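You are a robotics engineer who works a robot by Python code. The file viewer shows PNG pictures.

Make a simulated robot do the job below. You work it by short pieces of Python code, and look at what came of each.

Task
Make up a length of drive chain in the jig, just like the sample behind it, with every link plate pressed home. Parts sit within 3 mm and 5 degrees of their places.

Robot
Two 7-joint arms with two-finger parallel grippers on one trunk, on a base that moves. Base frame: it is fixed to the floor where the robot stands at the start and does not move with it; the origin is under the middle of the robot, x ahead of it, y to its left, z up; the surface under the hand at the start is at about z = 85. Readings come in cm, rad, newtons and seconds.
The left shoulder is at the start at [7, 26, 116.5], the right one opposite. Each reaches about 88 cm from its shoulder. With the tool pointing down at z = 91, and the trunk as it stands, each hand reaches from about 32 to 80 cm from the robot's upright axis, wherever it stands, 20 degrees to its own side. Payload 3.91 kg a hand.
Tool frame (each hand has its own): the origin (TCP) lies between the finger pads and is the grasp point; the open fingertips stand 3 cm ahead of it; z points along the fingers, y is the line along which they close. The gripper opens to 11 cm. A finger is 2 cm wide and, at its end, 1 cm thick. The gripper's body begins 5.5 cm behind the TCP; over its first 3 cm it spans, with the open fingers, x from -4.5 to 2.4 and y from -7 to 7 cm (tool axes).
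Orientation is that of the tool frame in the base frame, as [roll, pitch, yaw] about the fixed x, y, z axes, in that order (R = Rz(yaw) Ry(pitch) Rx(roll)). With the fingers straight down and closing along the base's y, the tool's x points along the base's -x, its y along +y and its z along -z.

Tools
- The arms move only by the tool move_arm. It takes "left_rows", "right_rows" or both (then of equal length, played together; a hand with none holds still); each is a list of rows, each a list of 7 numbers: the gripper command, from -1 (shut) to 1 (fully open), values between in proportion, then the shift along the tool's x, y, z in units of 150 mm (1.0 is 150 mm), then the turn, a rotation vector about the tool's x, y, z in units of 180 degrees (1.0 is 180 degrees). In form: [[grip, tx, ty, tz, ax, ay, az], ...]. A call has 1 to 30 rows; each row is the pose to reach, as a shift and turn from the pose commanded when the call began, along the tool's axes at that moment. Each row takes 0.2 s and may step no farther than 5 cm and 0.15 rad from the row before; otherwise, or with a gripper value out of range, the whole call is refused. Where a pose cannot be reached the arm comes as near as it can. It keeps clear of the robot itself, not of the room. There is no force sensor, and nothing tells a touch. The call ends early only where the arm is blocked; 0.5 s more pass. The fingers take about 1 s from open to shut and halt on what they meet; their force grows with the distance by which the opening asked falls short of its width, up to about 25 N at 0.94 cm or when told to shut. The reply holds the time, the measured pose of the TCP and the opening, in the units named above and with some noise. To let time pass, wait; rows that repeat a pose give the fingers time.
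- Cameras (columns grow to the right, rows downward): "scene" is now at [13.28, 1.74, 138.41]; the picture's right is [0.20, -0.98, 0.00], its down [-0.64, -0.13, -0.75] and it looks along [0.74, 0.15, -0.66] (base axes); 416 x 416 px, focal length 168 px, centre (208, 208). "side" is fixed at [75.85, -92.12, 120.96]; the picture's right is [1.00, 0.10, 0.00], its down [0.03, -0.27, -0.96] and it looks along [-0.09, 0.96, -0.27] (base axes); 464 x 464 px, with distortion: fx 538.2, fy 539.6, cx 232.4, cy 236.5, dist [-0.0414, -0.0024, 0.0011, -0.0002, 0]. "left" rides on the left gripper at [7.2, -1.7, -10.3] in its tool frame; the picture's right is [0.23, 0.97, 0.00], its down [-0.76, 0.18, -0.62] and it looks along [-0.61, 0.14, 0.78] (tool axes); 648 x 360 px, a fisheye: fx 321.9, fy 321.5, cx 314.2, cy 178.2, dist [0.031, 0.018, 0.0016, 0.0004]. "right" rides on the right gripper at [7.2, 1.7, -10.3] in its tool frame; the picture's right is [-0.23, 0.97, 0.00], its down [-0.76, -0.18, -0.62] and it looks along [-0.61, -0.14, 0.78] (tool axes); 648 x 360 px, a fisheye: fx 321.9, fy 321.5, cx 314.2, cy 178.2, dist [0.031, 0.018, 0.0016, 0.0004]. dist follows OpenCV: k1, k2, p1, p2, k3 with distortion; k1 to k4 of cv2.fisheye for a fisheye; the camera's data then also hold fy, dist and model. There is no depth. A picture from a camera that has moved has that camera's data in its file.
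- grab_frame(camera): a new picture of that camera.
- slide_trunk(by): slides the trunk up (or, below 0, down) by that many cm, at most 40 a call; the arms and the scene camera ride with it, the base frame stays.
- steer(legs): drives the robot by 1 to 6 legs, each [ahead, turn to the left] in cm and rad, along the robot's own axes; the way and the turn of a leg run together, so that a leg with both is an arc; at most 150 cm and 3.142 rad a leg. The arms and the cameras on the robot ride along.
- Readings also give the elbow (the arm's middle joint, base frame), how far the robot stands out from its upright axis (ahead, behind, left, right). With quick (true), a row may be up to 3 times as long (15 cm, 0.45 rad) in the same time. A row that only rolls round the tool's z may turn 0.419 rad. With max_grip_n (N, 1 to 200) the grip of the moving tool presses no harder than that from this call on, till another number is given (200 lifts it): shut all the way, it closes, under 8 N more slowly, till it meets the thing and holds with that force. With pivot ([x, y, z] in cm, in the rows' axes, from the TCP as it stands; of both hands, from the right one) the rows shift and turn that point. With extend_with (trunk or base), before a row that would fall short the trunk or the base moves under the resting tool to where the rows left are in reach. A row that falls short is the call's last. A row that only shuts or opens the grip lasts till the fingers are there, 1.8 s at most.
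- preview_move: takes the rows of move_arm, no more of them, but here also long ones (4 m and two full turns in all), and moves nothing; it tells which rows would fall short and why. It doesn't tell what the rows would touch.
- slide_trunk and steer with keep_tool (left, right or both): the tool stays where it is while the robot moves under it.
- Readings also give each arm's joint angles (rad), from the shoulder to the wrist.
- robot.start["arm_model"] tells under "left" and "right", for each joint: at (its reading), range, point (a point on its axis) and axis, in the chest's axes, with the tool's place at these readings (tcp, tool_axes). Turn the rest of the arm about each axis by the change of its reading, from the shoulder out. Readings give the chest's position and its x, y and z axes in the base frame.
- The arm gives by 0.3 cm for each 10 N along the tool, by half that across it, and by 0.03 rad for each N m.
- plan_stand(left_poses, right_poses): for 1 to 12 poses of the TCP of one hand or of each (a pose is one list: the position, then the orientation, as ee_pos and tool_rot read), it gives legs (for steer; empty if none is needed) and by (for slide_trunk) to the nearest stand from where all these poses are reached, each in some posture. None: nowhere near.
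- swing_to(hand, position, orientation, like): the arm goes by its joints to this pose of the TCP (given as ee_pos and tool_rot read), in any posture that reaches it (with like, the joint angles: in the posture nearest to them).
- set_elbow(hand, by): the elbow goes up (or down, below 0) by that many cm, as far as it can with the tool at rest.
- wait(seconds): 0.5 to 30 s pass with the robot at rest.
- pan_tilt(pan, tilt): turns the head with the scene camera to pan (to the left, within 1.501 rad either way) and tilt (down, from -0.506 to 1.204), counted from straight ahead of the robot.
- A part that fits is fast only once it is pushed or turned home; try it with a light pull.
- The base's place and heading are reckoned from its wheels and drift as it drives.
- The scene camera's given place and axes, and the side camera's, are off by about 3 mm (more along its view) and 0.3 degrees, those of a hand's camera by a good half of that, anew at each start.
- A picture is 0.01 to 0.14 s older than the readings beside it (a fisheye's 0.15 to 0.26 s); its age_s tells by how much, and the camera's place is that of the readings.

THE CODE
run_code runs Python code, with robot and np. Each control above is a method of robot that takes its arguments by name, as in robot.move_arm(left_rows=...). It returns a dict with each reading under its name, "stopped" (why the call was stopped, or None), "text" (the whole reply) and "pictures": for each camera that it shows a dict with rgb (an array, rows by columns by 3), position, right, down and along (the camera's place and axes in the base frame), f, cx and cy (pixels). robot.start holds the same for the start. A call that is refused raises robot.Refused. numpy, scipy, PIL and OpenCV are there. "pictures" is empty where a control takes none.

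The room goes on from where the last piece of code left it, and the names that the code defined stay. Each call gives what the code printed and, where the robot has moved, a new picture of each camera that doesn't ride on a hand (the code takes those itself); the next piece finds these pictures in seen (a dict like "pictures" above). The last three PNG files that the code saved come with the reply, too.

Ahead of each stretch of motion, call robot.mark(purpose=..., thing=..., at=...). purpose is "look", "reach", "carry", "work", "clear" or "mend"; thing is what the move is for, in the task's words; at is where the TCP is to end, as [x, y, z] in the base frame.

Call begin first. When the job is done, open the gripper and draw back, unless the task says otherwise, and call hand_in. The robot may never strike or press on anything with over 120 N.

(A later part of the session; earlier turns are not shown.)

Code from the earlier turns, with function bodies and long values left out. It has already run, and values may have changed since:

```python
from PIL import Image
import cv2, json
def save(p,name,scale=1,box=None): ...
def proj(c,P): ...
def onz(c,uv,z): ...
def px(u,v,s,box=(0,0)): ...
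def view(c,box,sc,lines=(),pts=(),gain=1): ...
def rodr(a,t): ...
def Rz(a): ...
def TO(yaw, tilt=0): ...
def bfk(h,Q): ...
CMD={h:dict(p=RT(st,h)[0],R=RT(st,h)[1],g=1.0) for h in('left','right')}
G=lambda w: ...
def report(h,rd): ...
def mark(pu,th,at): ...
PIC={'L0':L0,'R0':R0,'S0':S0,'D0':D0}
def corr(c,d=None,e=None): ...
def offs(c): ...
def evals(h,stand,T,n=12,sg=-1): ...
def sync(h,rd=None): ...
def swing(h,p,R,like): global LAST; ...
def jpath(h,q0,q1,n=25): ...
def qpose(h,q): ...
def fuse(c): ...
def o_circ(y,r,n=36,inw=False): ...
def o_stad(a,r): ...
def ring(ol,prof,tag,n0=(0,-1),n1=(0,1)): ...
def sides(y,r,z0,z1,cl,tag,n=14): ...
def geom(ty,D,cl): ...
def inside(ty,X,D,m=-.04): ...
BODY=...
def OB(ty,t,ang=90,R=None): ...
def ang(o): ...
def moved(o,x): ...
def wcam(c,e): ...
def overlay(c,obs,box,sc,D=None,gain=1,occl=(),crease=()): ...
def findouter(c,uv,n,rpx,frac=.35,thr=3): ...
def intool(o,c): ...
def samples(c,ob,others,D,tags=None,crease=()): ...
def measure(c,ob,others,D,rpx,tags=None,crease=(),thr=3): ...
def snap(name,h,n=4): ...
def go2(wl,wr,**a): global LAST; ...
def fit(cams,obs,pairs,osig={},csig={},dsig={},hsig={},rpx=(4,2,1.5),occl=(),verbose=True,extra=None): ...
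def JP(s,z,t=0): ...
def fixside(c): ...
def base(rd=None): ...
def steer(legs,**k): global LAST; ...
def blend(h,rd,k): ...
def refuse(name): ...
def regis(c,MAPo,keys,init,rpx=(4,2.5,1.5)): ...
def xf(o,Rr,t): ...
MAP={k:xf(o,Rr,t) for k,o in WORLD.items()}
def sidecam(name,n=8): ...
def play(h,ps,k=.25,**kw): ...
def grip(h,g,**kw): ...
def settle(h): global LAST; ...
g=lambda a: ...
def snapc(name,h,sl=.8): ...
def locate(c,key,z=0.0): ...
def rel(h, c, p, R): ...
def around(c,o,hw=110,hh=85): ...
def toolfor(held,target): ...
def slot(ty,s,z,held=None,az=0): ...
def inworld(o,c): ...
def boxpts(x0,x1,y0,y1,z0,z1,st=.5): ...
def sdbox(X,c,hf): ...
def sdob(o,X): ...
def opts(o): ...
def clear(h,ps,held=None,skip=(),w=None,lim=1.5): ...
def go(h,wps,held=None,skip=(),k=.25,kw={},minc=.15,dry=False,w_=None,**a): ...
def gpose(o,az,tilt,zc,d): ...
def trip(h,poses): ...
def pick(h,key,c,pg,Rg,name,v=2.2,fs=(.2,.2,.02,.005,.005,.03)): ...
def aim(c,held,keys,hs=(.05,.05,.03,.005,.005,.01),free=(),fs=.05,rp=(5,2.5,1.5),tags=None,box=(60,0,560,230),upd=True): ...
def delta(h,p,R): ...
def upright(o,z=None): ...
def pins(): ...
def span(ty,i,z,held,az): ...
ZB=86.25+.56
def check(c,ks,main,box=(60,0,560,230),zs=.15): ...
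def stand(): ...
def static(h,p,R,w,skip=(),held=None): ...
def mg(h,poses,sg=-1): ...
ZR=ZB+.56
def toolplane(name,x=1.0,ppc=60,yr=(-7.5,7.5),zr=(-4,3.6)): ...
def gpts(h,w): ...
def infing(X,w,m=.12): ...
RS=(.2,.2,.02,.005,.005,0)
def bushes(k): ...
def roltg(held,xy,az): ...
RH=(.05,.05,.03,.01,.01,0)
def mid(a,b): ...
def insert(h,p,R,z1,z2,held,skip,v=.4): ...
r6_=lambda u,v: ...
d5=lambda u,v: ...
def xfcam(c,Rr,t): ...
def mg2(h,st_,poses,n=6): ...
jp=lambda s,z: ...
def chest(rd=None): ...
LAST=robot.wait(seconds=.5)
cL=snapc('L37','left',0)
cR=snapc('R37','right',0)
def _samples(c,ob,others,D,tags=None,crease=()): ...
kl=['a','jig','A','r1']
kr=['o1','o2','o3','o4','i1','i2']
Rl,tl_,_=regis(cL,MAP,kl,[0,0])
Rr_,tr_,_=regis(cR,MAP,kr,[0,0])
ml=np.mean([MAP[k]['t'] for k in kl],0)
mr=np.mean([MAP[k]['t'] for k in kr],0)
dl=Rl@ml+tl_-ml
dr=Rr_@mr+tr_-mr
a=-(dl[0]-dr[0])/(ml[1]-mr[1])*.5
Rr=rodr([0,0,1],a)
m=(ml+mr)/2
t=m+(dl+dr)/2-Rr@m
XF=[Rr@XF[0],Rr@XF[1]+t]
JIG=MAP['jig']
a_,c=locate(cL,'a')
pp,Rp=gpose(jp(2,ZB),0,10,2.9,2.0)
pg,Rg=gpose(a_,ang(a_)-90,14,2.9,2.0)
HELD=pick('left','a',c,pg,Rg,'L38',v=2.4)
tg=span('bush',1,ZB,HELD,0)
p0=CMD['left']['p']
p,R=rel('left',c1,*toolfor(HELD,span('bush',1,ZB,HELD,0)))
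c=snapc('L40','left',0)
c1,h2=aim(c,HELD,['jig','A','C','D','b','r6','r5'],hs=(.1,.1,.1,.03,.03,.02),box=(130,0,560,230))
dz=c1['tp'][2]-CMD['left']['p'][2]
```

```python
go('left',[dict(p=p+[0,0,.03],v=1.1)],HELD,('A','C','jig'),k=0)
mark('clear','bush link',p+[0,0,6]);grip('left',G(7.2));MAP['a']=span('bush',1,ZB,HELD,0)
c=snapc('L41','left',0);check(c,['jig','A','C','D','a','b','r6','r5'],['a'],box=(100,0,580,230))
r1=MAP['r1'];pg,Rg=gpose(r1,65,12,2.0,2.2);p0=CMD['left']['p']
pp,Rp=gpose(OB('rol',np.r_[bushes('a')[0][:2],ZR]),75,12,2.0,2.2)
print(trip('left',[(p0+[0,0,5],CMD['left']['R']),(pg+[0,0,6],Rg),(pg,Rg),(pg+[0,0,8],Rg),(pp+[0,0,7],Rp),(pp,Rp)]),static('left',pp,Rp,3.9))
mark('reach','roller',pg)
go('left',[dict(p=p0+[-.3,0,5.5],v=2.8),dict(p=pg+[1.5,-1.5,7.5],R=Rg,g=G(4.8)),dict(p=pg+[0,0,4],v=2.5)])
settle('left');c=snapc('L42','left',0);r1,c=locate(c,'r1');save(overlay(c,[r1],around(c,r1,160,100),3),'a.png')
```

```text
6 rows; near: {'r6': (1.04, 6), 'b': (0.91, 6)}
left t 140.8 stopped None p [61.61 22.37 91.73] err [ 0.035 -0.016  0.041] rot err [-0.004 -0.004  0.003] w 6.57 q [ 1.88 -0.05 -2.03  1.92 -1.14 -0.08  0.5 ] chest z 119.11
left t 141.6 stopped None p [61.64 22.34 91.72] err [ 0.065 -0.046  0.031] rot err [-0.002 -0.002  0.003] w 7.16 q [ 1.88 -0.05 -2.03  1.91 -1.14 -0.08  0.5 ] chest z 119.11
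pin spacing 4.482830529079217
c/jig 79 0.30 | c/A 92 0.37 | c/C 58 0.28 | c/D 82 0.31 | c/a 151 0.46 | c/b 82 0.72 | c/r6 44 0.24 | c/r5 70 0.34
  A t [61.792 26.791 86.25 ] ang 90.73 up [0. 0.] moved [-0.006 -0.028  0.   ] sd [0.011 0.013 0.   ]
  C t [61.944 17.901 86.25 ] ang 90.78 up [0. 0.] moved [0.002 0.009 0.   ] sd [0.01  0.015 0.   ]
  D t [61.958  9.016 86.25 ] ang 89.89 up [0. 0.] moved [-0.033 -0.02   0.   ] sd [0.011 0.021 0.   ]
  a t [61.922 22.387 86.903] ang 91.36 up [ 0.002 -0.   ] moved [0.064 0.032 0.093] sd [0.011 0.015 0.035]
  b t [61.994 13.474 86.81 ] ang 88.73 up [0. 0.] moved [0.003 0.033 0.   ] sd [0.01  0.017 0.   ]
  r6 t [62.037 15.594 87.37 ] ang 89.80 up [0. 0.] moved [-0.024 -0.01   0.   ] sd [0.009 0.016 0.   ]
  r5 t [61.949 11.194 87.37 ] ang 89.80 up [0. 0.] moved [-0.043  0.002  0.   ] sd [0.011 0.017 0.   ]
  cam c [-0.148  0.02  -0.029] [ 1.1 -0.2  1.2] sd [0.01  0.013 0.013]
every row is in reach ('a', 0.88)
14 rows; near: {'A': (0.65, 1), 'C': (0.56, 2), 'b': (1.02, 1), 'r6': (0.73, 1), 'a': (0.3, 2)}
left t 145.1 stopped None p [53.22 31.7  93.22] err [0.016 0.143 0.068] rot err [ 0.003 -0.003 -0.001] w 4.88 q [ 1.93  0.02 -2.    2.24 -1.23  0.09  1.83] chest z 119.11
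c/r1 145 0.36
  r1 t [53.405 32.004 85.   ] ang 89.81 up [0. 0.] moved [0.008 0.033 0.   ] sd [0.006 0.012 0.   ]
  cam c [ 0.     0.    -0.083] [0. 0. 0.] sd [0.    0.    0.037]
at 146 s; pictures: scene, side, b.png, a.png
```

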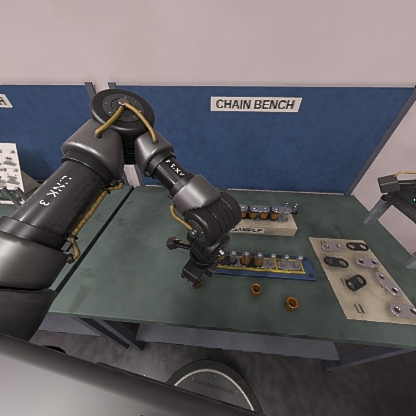

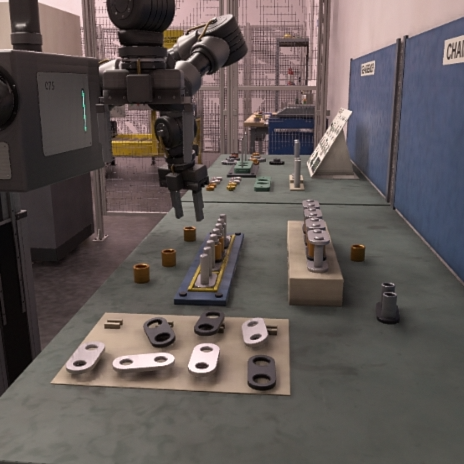

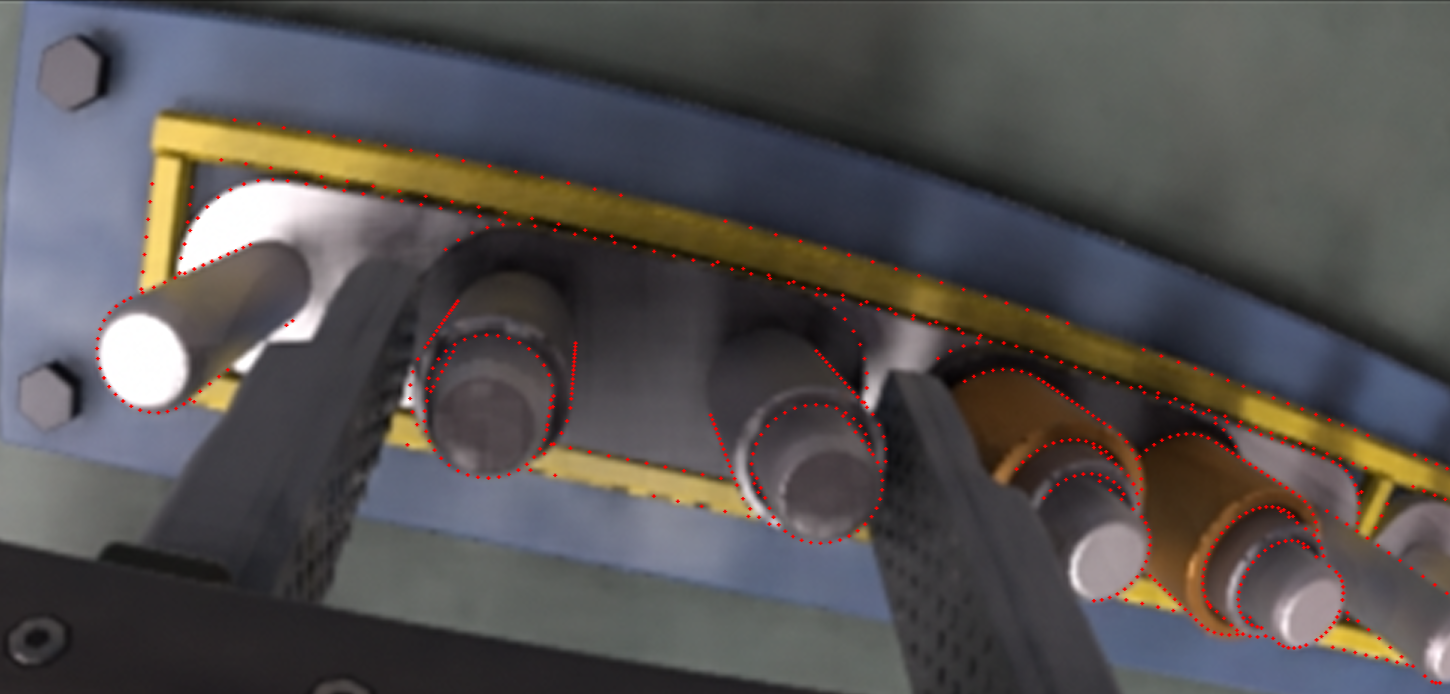

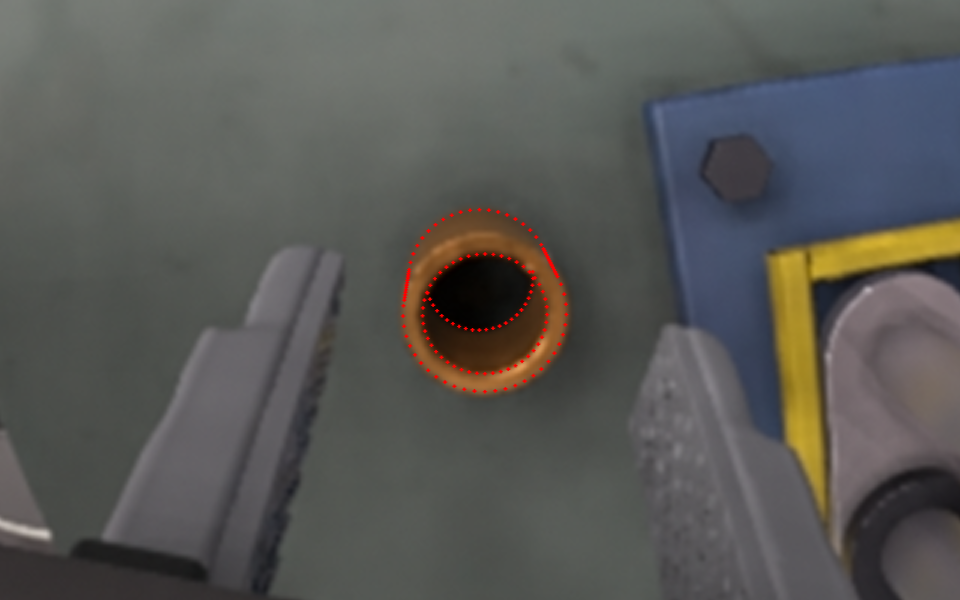

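```python
def near(xy,r=16,ex=()): return ['jig']+[k for k,o in MAP.items() if k!='jig' and k not in ex and o['t'][2]>86.2 and np.linalg.norm(o['t'][:2]-xy[:2])<r]
def rol_aim(h,name,key,i,az):
    global HELD
    settle(h);c=snapc(name,h,0);ks=near(bushes(key)[i],13)
    c1,h2=aim(c,HELD,ks,free=ks[1:],fs=.03,hs=RH,box=(150,0,490,230))
    HELD=mid(HELD,h2);p,R=rel(h,c1,*toolfor(HELD,roltg(HELD,bushes(key)[i],az)));delta(h,p,R);print('bush',bushes(key)[i]);return p,R
HELD=pick('left','r1',c,*gpose(r1,65,12,2.0,2.2),'L43',v=1.8,fs=RS)
p,R=toolfor(HELD,roltg(HELD,bushes('a')[0],75))
mark('carry','roller',p);p0=CMD['left']['p']
go('left',[dict(p=p0+[0,0,3],v=2.5),dict(p=p0+[2,-2,9.5],R=R),dict(p=p+[-.5,.5,8.3]),dict(p=p+[0,0,7],v=2),dict(p=p+[0,0,5.1],v=1.2)],HELD)
p,R=rol_aim('left','L44','a',0,75)
```

```text
4 rows; near: {'jig': (0.45, 4), 'table': (1.08, 4)}
left t 146.9 stopped None p [53.09 31.73 89.24] err [-0.101  0.136  0.015] rot err [-0.007  0.007 -0.001] w 4.88 q [ 1.84  0.   -2.06  2.2  -1.22 -0.    1.81] chest z 119.11
left t 147.9 stopped None p [53.19 31.51 89.25] err [ 0.025 -0.118  0.021] rot err [-0.003  0.004 -0.001] w 2.91 q [ 1.83  0.   -2.06  2.2  -1.22 -0.01  1.81] chest z 119.11
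c/r1 123 0.41
  r1 t [53.375 31.998 85.009] ang 89.81 up [-0.001  0.002] moved [-0.03  -0.006  0.009] sd [0.01  0.016 0.019]
  cam c [ 0.     0.    -0.056] [0. 0. 0.] sd [0.    0.    0.034]
held [-0.353  0.018  4.176] [ 0.203 -0.005 -0.979] [ 0.889 -0.419  0.187]
9 rows; near: {'table': (0.49, 1), 'jig': (1.34, 1), 'A': (0.43, 9), 'a': (1.34, 9)}
left t 150.1 stopped None p [61.61 24.11 96.67] err [-0.13  -0.012  0.039] rot err [-0.001  0.003  0.003] w 2.91 q [ 2.01 -0.1  -2.07  1.75 -1.18  0.37  1.63] chest z 119.36
c/jig 37 0.34 | c/A 88 0.15 | c/C 45 0.22 | c/b 13 0.45 | c/r6 19 0.40 | c/a 64 0.41
  A t [61.829 26.798 86.25 ] ang 90.70 up [0. 0.] moved [0.037 0.007 0.   ] sd [0.012 0.021 0.   ]
  C t [61.965 17.91  86.25 ] ang 90.17 up [0. 0.] moved [0.021 0.009 0.   ] sd [0.015 0.02  0.   ]
  b t [61.992 13.453 86.81 ] ang 88.75 up [0. 0.] moved [-0.003 -0.022  0.   ] sd [0.023 0.027 0.   ]
  r6 t [62.055 15.623 87.37 ] ang 89.80 up [0. 0.] moved [0.018 0.028 0.   ] sd [0.02  0.023 0.   ]
  a t [61.945 22.365 86.81 ] ang 90.87 up [0. 0.] moved [ 0.023 -0.022  0.   ] sd [0.013 0.018 0.   ]
  cam c [-0.03   0.027 -0.06 ] [ 0.4 -4.9  2.1] sd [0.017 0.026 0.031]
c/h 121 0.41
  h t [61.767 24.634 92.477] ang 100.00 up [-0.008  0.005] moved [0.005 0.005 0.038] sd [0.012 0.015 0.024]
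held now [-0.339  0.021  4.14 ] was [-0.353  0.018  4.176] tool-cmd [-0.065  0.019 -0.047]
delta [ 0.168 -0.052 -5.088] [ 0.002  0.005 -0.004]
bush [61.911 24.587 86.81 ]
at 151 s; pictures: scene, side, a.png
```

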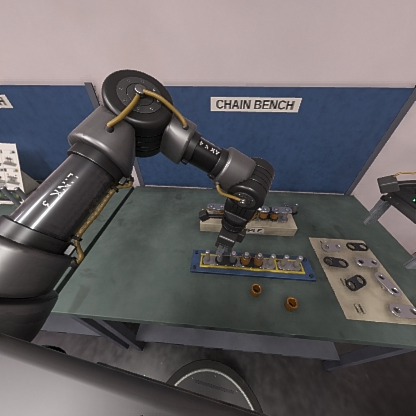

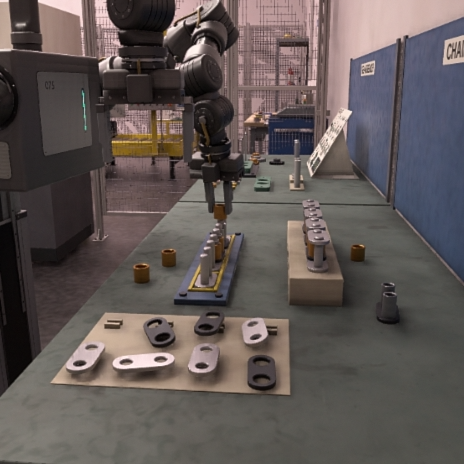

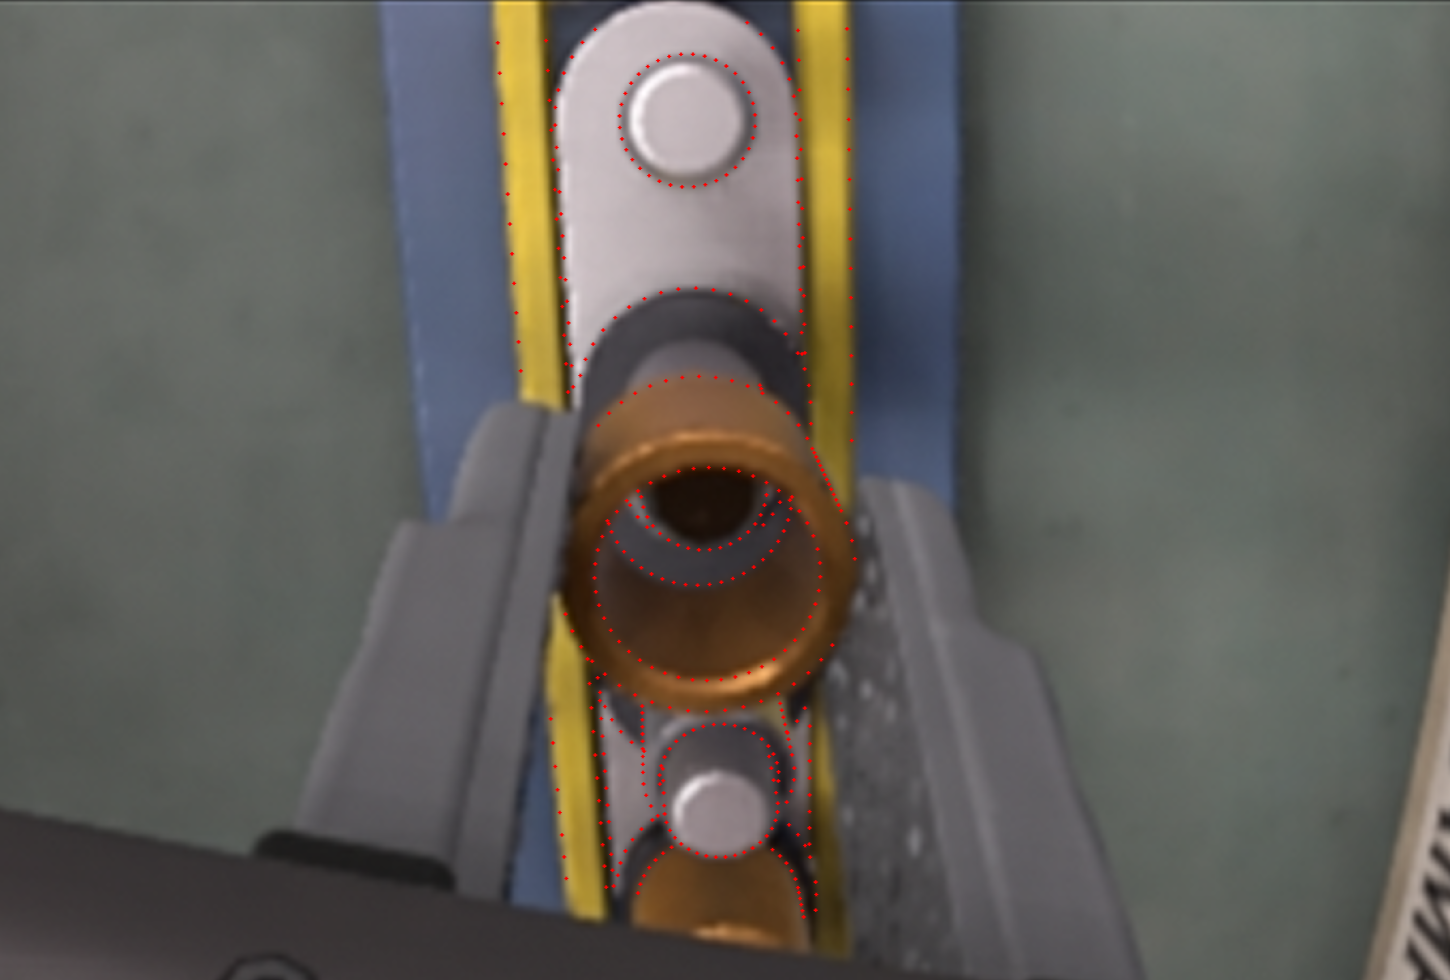

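```python
def engaged(h,name,ref,z_ref):
    c=snapc(name,h,0);ks=near(inworld(HELD,c)['t'],13)
    c1,h2=aim(c,HELD,ks,hs=(.1,.1,.1,.03,.03,.02 if HELD['ty']!='rol' else 0),box=(150,0,490,230),rp=(4,2,1.5))
    lag=c1['tp'][2]-CMD[h]['p'][2]-z_ref;slip=np.linalg.norm(h2['t']-HELD['t']);tl=np.linalg.norm(np.cross(h2['R'][:,2],HELD['R'][:,2]));print('lag',lag,'slip',slip,'tilt',tl)
    if lag>.28 or slip>.17 or tl>.04: raise RuntimeError('not engaged')
def rol_set(h,p,R,key,i,name,rk,zref=0):
    insert(h,p,R,4.45,3.05,HELD,(key,'A','B','C','D'))
    engaged(h,name,None,zref)
    go(h,[dict(p=p+[0,0,.05],v=.9)],HELD,(key,'A','B','C','D'),k=0)
    mark('clear','roller',p+[0,0,5]);grip(h,G(3.9));MAP[rk]=OB('rol',np.r_[bushes(key)[i][:2],ZR])
    c=snapc(name+'b',h,0);save(view(c,(170,20,480,230),3.5),'b.png')
rol_set('left',p+[-.02,0,0],R,'a',0,'L45','r1')
r4=MAP['r4'];pg,Rg=gpose(r4,-22,27,2.0,2.2);p0=CMD['left']['p']
pp,Rp=gpose(OB('rol',np.r_[bushes('a')[1][:2],ZR]),-75,27,2.0,2.2)
print(static('left',pg,Rg,4.8,('r4',)),static('left',pp,Rp,3.9))
print(trip('left',[(p0+[0,0,5],CMD['left']['R']),([72,24,103],TO(20,20)),([86,21,102],Rg),(pg+[0,0,5],Rg),(pg,Rg),(pg+[0,0,13],Rg),([72,21,103],Rp),(pp+[0,0,7],Rp),(pp,Rp)]))
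w4=[dict(p=p0+[0,0,5],v=2.5),dict(p=[72,24,102.5],R=TO(20,20),g=G(4.8)),dict(p=[87,21,102.5],R=Rg),dict(p=pg+[0,0,8]),dict(p=pg+[0,0,4],v=2.5)]
go('left',w4,dry=True);
```

```text
7 rows; near: {}
left t 152.3 stopped None p [61.96 23.95 94.66] err [ 0.124 -0.119  0.052] rot err [-0.    -0.002 -0.001] w 2.91 q [ 1.97 -0.11 -2.09  1.74 -1.16  0.33  1.62] chest z 119.36
c/jig 28 0.28 | c/A 87 0.13 | c/C 24 0.19 | c/b 5 1.16 | c/r6 2 0.66 | c/a 85 0.52
  cam c [-0.167  0.007  0.063] [ 2.9 -6.7 -0.5] sd [0.008 0.009 0.024]
c/h 98 0.25
  h t [61.858 24.599 90.603] ang 99.51 up [-0.006 -0.019] moved [-0.003  0.064  0.04 ] sd [0.015 0.015 0.039]
held now [-0.279  0.     4.132] was [-0.346  0.02   4.158] tool-cmd [-0.115 -0.041  0.094]
lag 0.09390234821805166 slip 0.07519426219113513 tilt 0.0176234064246055
5 rows; near: {'jig': (0.64, 5)}
left t 153.5 stopped None p [61.78 24.04 91.52] err [-0.056 -0.029 -0.088] rot err [-0.001 -0.004 -0.001] w 2.91 q [ 1.91 -0.13 -2.12  1.72 -1.15  0.28  1.62] chest z 119.37
left t 154.1 stopped None p [61.79 24.01 91.5 ] err [-0.046 -0.059 -0.108] rot err [-0.001 -0.004 -0.001] w 3.9 q [ 1.91 -0.13 -2.12  1.72 -1.15  0.28  1.62] chest z 119.36
('sample', -2.01) ('a', 0.83)
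every row is in reach
21 rows; near: {'A': (1.03, 3), 'a': (0.83, 1), 'r1': (0.45, 1), 'sample': (-0.28, 21)}
at 154 s; pictures: scene, side, a.png, b.png
```

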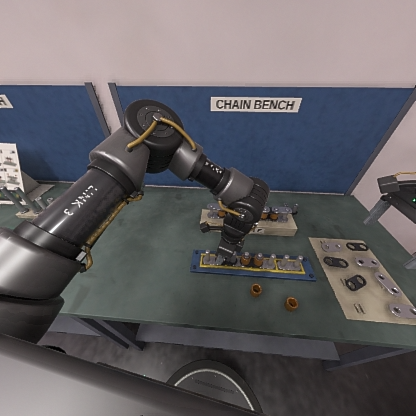

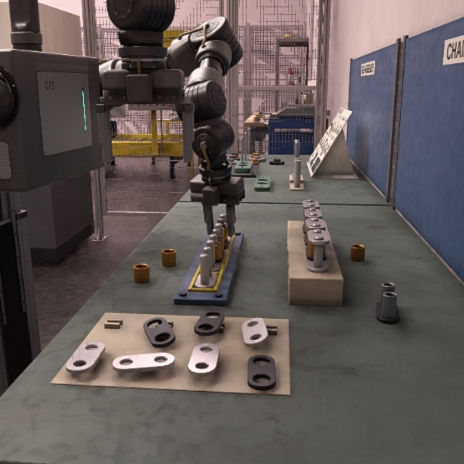

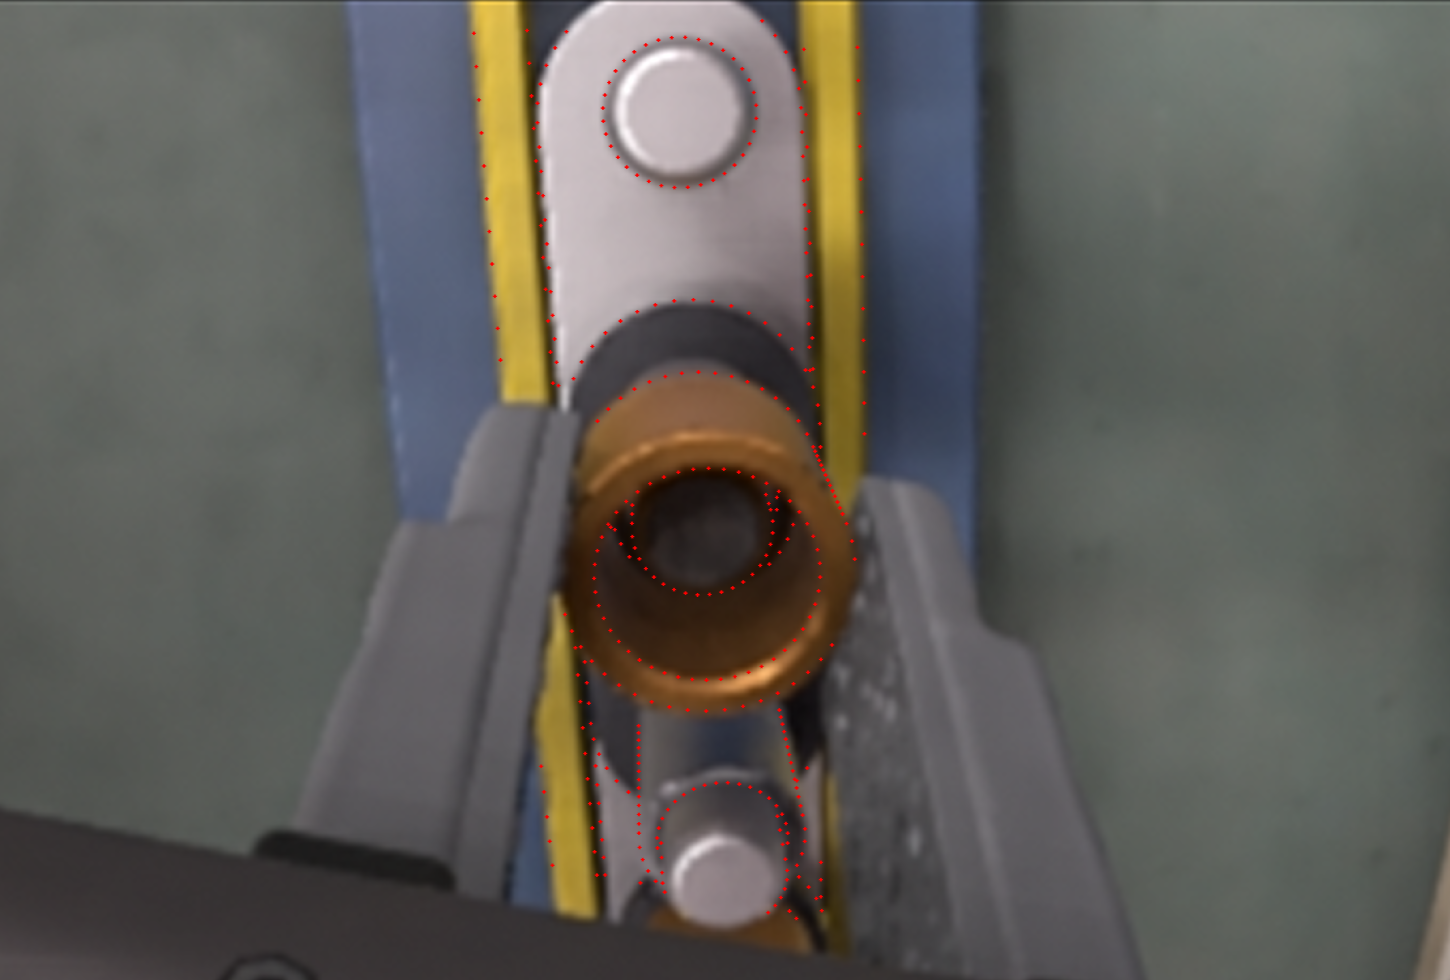

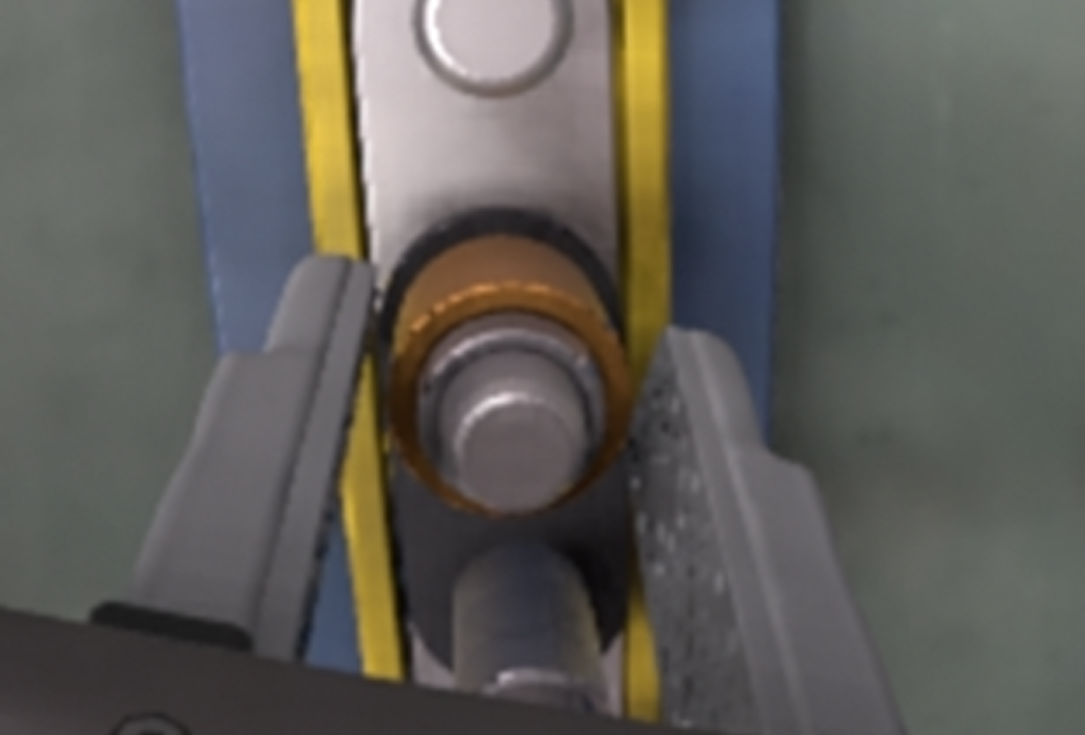

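```python
def stat0(h,p,R,w,skip=()):
    sv=dict(CMD[h]);CMD[h].update(p=p+[0,0,1],R=R);r=clear(h,[(p,R,G(w))],None,skip,w,4);CMD[h].update(sv);r.pop('table',None);return min([v[0] for v in r.values()]+[4])
r4=MAP['r4'];cs=[(az,t) for az in(-20,-10,0,10,20) for t in(8,12,16,20)];ok=[(az,t,stat0('left',*gpose(r4,az,t,2.2,2.4),4.8,('r4',))) for az,t in cs];ok=[o for o in ok if o[2]>.3];print(ok)
for h,hds in(('left',(-7,-12,-17)),('right',(0,5,10))):
  for hd in hds:
    for z in(110,119):
        m=mg2(h,(15,25.9,hd,z),[gpose(r4,az,t,2.2,2.4) for az,t,_ in ok]);print(h,hd,z,np.round(m,2))
cc=MAP['c'];ts=(8,12,16,20,24,28);print([stat0('right',*gpose(cc,ang(cc)-90,t,3.1,2.2),8.3,('c',)) for t in ts])
for hd in(-7,-3,0,5,10):
    for z in(110,119): print(hd,z,np.round(mg2('right',(15,25.9,hd,z),[gpose(cc,ang(cc)-90,t,3.1,2.2) for t in ts]),2),np.round(mg2('right',(15,25.9,hd,z),[gpose(jp(-2,ZB),0,t,3.1,2.2) for t in ts]),2))
```

```text
[(-10, 8, 0.82), (0, 8, 1.82), (0, 12, 1.12), (0, 16, 0.51), (10, 8, 0.78)]
left -7 110 [-1. -1. -1. -1. -1.]
left -7 119 [-1. -1. -1. -1. -1.]
left -12 110 [-1. -1. -1. -1. -1.]
left -12 119 [-1. -1. -1. -1. -1.]
left -17 110 [-1.   -1.    0.04  0.28 -1.  ]
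left -17 119 [-1.   -1.    0.02  0.32 -1.  ]
right 0 110 [-1. -1. -1. -1. -1.]
right 0 119 [-1. -1. -1. -1. -1.]
right 5 110 [-1.   -1.   -1.    0.17 -1.  ]
right 5 119 [-1.   -1.   -1.    0.15 -1.  ]
right 10 110 [-1.   -1.    0.23  0.34  0.  ]
right 10 119 [-1.   -1.    0.27  0.39  0.01]
[3.75, 3.06, 2.4, 1.66, 0.91, 0.38]
-7 110 [-1.   -1.   -1.   -1.    0.13  0.48] [0.41 0.41 0.35 0.29 0.24 0.19]
-7 119 [-1.   -1.   -1.   -1.    0.08  0.44] [0.41 0.41 0.39 0.34 0.29 0.25]
-3 110 [-1.   -1.   -1.    0.12  0.44  0.45] [0.39 0.33 0.27 0.22 0.17 0.12]
-3 119 [-1.   -1.   -1.    0.11  0.48  0.54] [0.39 0.37 0.32 0.27 0.22 0.18]
0 110 [-1.   -1.    0.02  0.35  0.41  0.44] [0.33 0.28 0.22 0.17 0.11 0.07]
0 119 [-1.   -1.    0.03  0.4   0.5   0.53] [0.37 0.31 0.26 0.21 0.17 0.13]
5 110 [-1.    0.03  0.34  0.36  0.39  0.42] [ 0.24  0.19  0.13  0.08  0.03 -1.  ]
5 119 [-1.    0.09  0.42  0.45  0.48  0.52] [0.28 0.23 0.18 0.13 0.08 0.04]
10 110 [0.01 0.28 0.31 0.34 0.37 0.4 ] [ 0.15  0.1   0.04 -1.   -1.   -1.  ]
10 119 [0.11 0.38 0.4  0.43 0.47 0.51] [ 0.19  0.14  0.09  0.04  0.01 -1.  ]
at 154 s; pictures: none, as the robot has not moved
```

```python
pg,Rg=gpose(r4,0,8,2.2,2.4);pp,Rp=gpose(OB('rol',np.r_[bushes('a')[1][:2],ZR]),-65,8,2.2,2.4)
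print(mg2('left',(15,25.9,-23,119.3),[(pg,Rg),(pg+[0,0,13],Rg),(pp,Rp),gpose(OB('rol',np.r_[bushes('a')[1][:2],ZR]),65,8,2.2,2.4)]))
def turn(deg):
    global LAST
    c0,B0=chest();rd=robot.steer(legs=[[0,float(np.radians(deg))]]);LAST=rd;c1_,B1=chest();cm=(c0+c1_)/2
    for h in CMD:
        CMD[h]['p']=cm+B1@B0.T@(CMD[h]['p']-cm);CMD[h]['R']=B1@B0.T@CMD[h]['R'];report(h,rd);blend(h,rd,.5)
    print(rd['stopped'],stand())
def pre(p,R,deg):
    c0,_=chest();c0=c0*[1,1,0];return c0+Rz(-deg)@(p-c0),Rz(-deg)@R
ph,Rh=pre(pg+[-3,0,12],Rg,-16);print(ph)
p0=CMD['left']['p'];mark('reach','roller',pg)
go('left',[dict(p=p0+[0,0,5],v=2.5),dict(p=[70,33,101.5],g=G(4.8)),dict(p=ph,R=Rh)])
turn(-16)
go('left',[dict(p=pg+[0,0,9],R=Rg),dict(p=pg+[0,0,5],v=2.5)])
settle('left');c=snapc('L46','left',0);r4,c=locate(c,'r4');save(overlay(c,[r4],(0,0,648,260),2.2),'a.png')
```

```text
[0.23  0.109 0.391 0.374]
[ 87.349  40.469 101.577]
15 rows; near: {'A': (1.03, 3), 'a': (0.83, 1), 'r1': (0.45, 1)}
left t 157.6 stopped None p [ 87.23  40.43 101.72] err [-0.119 -0.039  0.143] rot err [0.002 0.003 0.003] w 4.8 q [ 1.92  0.14 -2.28  0.91 -1.18  0.55 -0.38] chest z 119.39
left t 159.4 stopped None p [ 88.55  20.01 101.79] err [ 0.008 -0.016  0.178] rot err [ 0.001 -0.    -0.006] w 4.8 q [ 1.92  0.14 -2.28  0.91 -1.18  0.55 -0.38] chest z 119.39
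right t 159.4 stopped None p [ 43.27 -22.23 112.92] err [-0.131 -0.107  0.06 ] rot err [-0.001 -0.003  0.   ] w 11.01 q [ 2.5   0.73 -2.25  2.04 -1.28  0.58 -2.15] chest z 119.39
None (14.95, 25.79, np.float64(-22.823926777351513), 119.39)
5 rows; near: {}
left t 160.7 stopped None p [91.64 19.95 94.48] err [ 0.072  0.002 -0.097] rot err [ 0.002  0.003 -0.004] w 4.8 q [ 1.73  0.05 -2.37  0.59 -1.12  0.62 -0.5 ] chest z 119.33
c/r4 84 1.05
  r4 t [91.985 20.141 85.   ] ang 89.81 up [0. 0.] moved [0.083 0.193 0.   ] sd [0.019 0.012 0.   ]
  cam c [ 0.     0.    -0.018] [0. 0. 0.] sd [0.    0.    0.046]
at 161 s; pictures: scene, side, a.png
```

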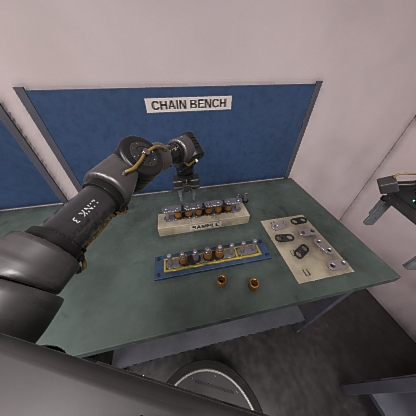

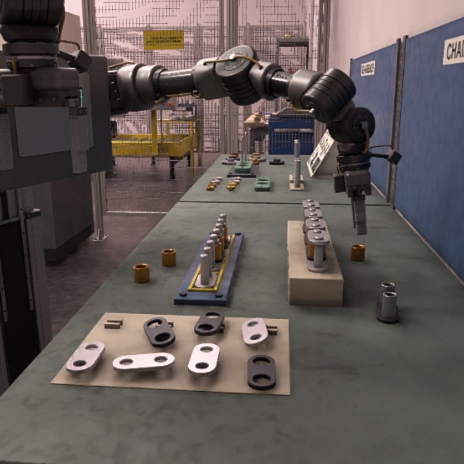

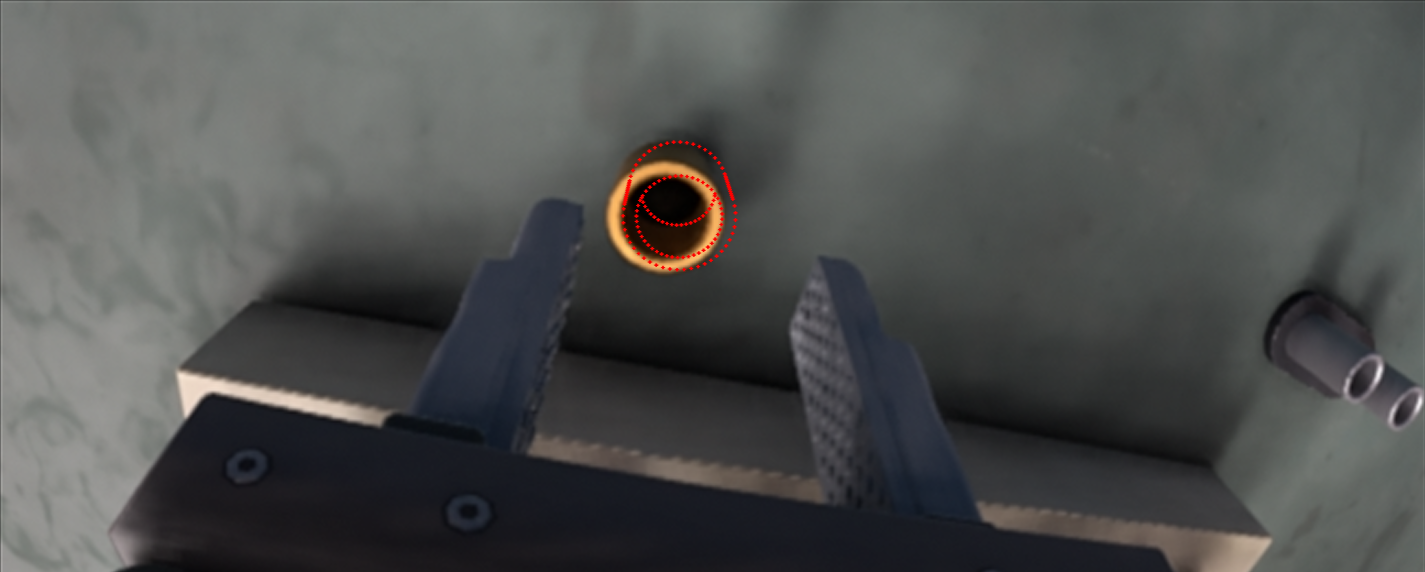

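```python
c=corr(PIC['L46']);old=np.array([91.902,19.948,85]);MAP['r4']['t']=np.r_[onz(c,px(665,217,2.2),88)[:2],85]
r4,c=locate(c,'r4');print(r4['t']-old)
cc0=MAP['c'];MAP['c']=dict(cc0,t=cc0['t']+(r4['t']-old));cc,_=locate(c,'c');print(cc['t']-cc0['t'])
cR=snapc('R46','right',0);cS=corr(snap('S46','scene',6))
save(overlay(c,[r4,cc],(200,30,648,230),3.2),'a.png');save(overlay(cR,[o for k,o in MAP.items()],(0,0,648,250),2.2),'b.png')
```

```text
c/r4 142 0.59
  r4 t [91.898 20.515 85.   ] ang 89.81 up [0. 0.] moved [-0.026  0.018  0.   ] sd [0.016 0.007 0.   ]
  cam c [ 0.     0.    -0.095] [0. 0. 0.] sd [0.    0.    0.042]
[-0.004  0.567  0.   ]
c/c 188 0.21
  c t [93.367 -8.202 85.   ] ang 83.82 up [0. 0.] moved [ 0.169 -0.173  0.   ] sd [0.01  0.056 0.   ]
  cam c [0.    0.    0.024] [0. 0. 0.] sd [0.    0.    0.035]
[0.165 0.395 0.   ]
at 161 s; pictures: a.png, b.png
```

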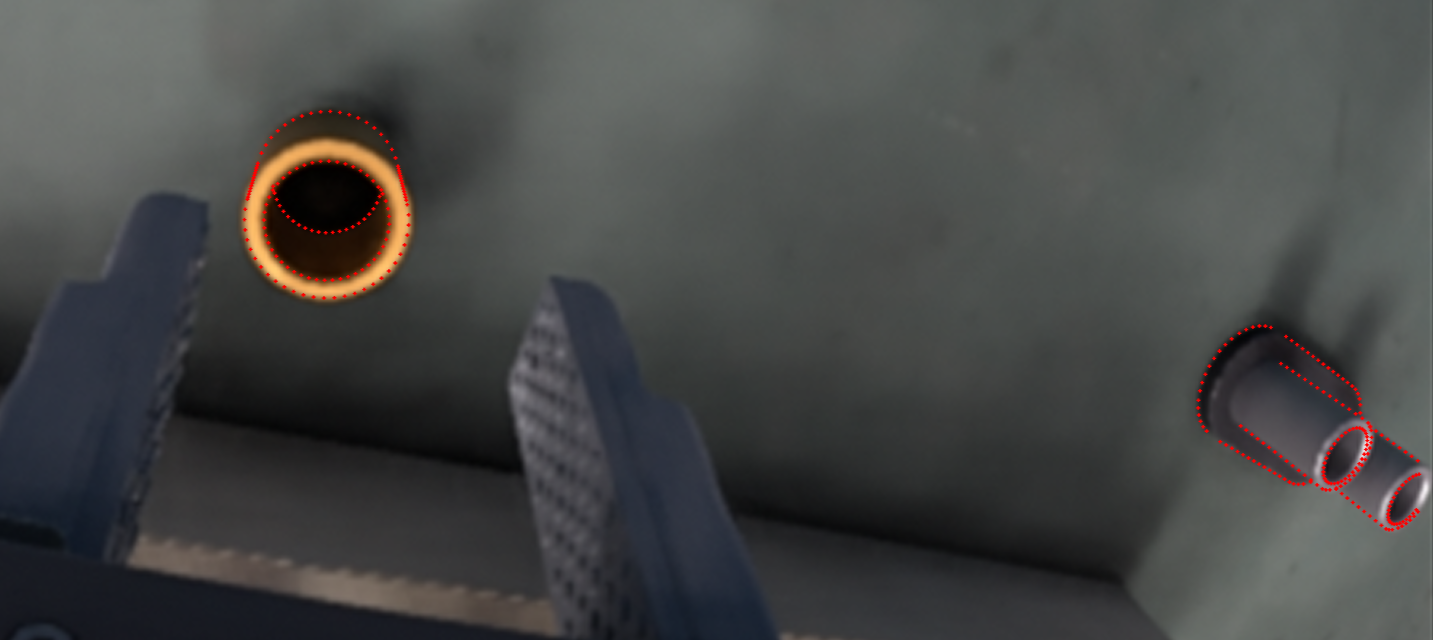

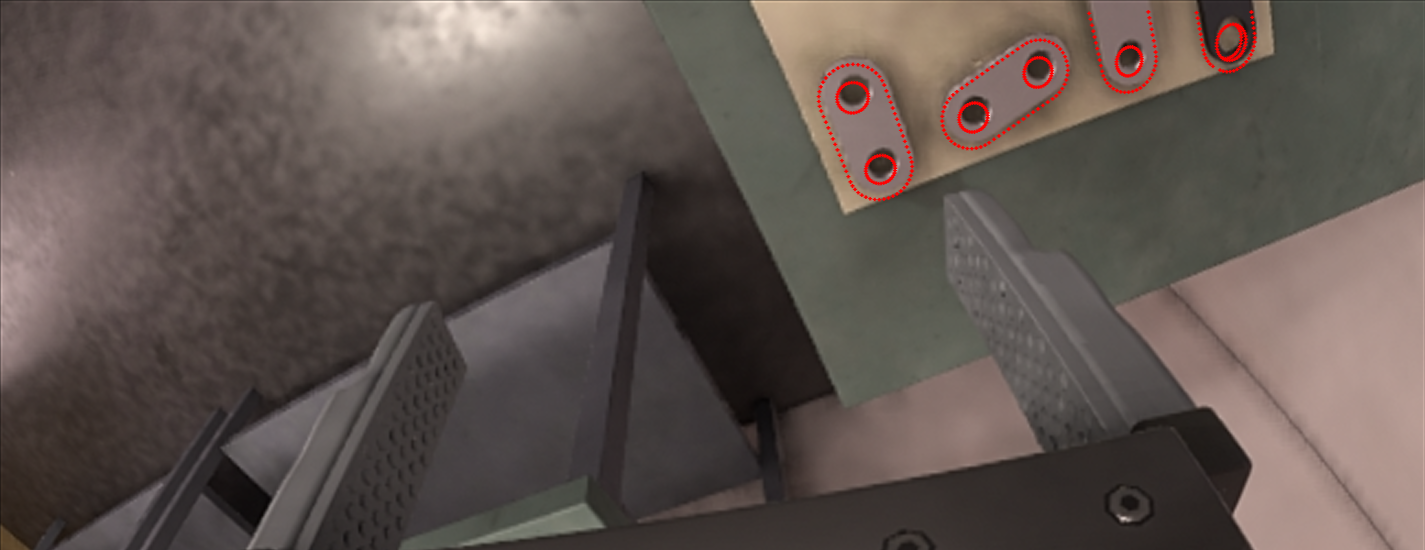

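```python
def drift(a,t=(0,0),ex=()):
    global XF,JIG
    c0=np.array([15,25.9,0]);Rr=rodr([0,0,1],a);tt=c0-Rr@c0+np.r_[t,0]
    for k in MAP:
        if k not in ex: MAP[k]=xf(MAP[k],Rr,tt)
    XF=[Rr@XF[0],Rr@XF[1]+tt];JIG=MAP['jig']
drift(.0045,(0,.05),('r4','c'))
HELD=pick('left','r4',c,*gpose(r4,0,8,2.2,2.4),'L47',v=1.8,fs=RS)
p,R=toolfor(HELD,roltg(HELD,bushes('a')[1],62))
mark('carry','roller',p);p0=CMD['left']['p']
go('left',[dict(p=p0+[0,0,8],v=3),dict(p=p0+[-3,0,13.3]),dict(p=[76,20,103],R=TO(35,8)),dict(p=p+[1.5,0,9.5],R=R),dict(p=p+[0,0,7.3],v=2),dict(p=p+[0,0,5.2],v=1.2)],HELD)
p,R=rol_aim('left','L48','a',1,62)
```

```text
5 rows; near: {}
left t 162.6 stopped None p [91.58 20.57 89.64] err [ 0.02   0.015 -0.047] rot err [ 0.002  0.003 -0.005] w 4.8 q [ 1.65  0.07 -2.35  0.6  -1.06  0.55 -0.48] chest z 119.33
left t 163.6 stopped None p [91.62 20.56 89.61] err [ 0.055  0.001 -0.065] rot err [ 0.001  0.003 -0.004] w 2.92 q [ 1.65  0.06 -2.36  0.59 -1.06  0.56 -0.48] chest z 119.33
c/r4 111 0.64
  r4 t [91.941 20.517 85.02 ] ang 89.81 up [-0.001  0.003] moved [0.042 0.002 0.02 ] sd [0.02  0.013 0.019]
  cam c [ 0.     0.    -0.124] [0. 0. 0.] sd [0.    0.    0.039]
held [-0.279 -0.005  4.517] [ 0.137 -0.003 -0.991] [ 0.001 -1.     0.003]
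18 rows; near: {'table': (0.65, 1), 'C': (0.53, 18), 'a': (1.44, 18)}
left t 167.5 stopped None p [61.88 19.98 97.17] err [ 0.019 -0.113  0.088] rot err [-0.     0.    -0.006] w 2.92 q [ 2.02  0.18 -2.07  2.   -1.17  0.25  1.65] chest z 119.32
c/jig 28 0.19 | c/A 45 0.43 | c/D 1 1.58 | c/C 27 0.35 | c/b 19 0.54 | c/r6 8 0.36 | c/r5 22 0.17 | c/a 85 0.60 | c/r1 38 0.26
  A t [61.845 27.092 86.25 ] ang 91.28 up [0. 0.] moved [0.02  0.033 0.   ] sd [0.018 0.019 0.   ]
  D t [62.031  9.278 86.25 ] ang 90.16 up [0. 0.] moved [-0.002 -0.     0.   ] sd [0.03 0.03 0.  ]
  C t [61.995 18.194 86.25 ] ang 90.52 up [0. 0.] moved [-0.005  0.023  0.   ] sd [0.018 0.019 0.   ]
  b t [62.045 13.693 86.81 ] ang 88.46 up [0. 0.] moved [-0.003 -0.021  0.   ] sd [0.02  0.024 0.   ]
  r6 t [62.089 15.873 87.37 ] ang 90.06 up [0. 0.] moved [-0.012 -0.011  0.   ] sd [0.022 0.023 0.   ]
  r5 t [62.023 11.468 87.37 ] ang 90.06 up [0. 0.] moved [0.008 0.012 0.   ] sd [0.019 0.024 0.   ]
  a t [61.973 22.615 86.81 ] ang 91.66 up [0. 0.] moved [ 0.013 -0.011  0.   ] sd [0.011 0.017 0.   ]
  r1 t [61.884 24.821 87.37 ] ang 90.26 up [0. 0.] moved [-0.033 -0.027  0.   ] sd [0.013 0.02  0.   ]
  cam c [-0.032  0.108 -0.11 ] [2.3 0.2 1.4] sd [0.021 0.024 0.034]
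c/h 116 0.38
  h t [62.003 20.442 92.5  ] ang 151.77 up [-0.003  0.001] moved [-0.005  0.024  0.002] sd [0.01  0.014 0.025]
held now [-0.26  -0.021  4.518] was [-0.279 -0.005  4.517] tool-cmd [-0.006  0.051 -0.1  ]
delta [ 0.039 -0.035 -5.129] [-0.001  0.001  0.003]
bush [62.038 20.393 86.81 ]
at 168 s; pictures: scene, side, a.png
```

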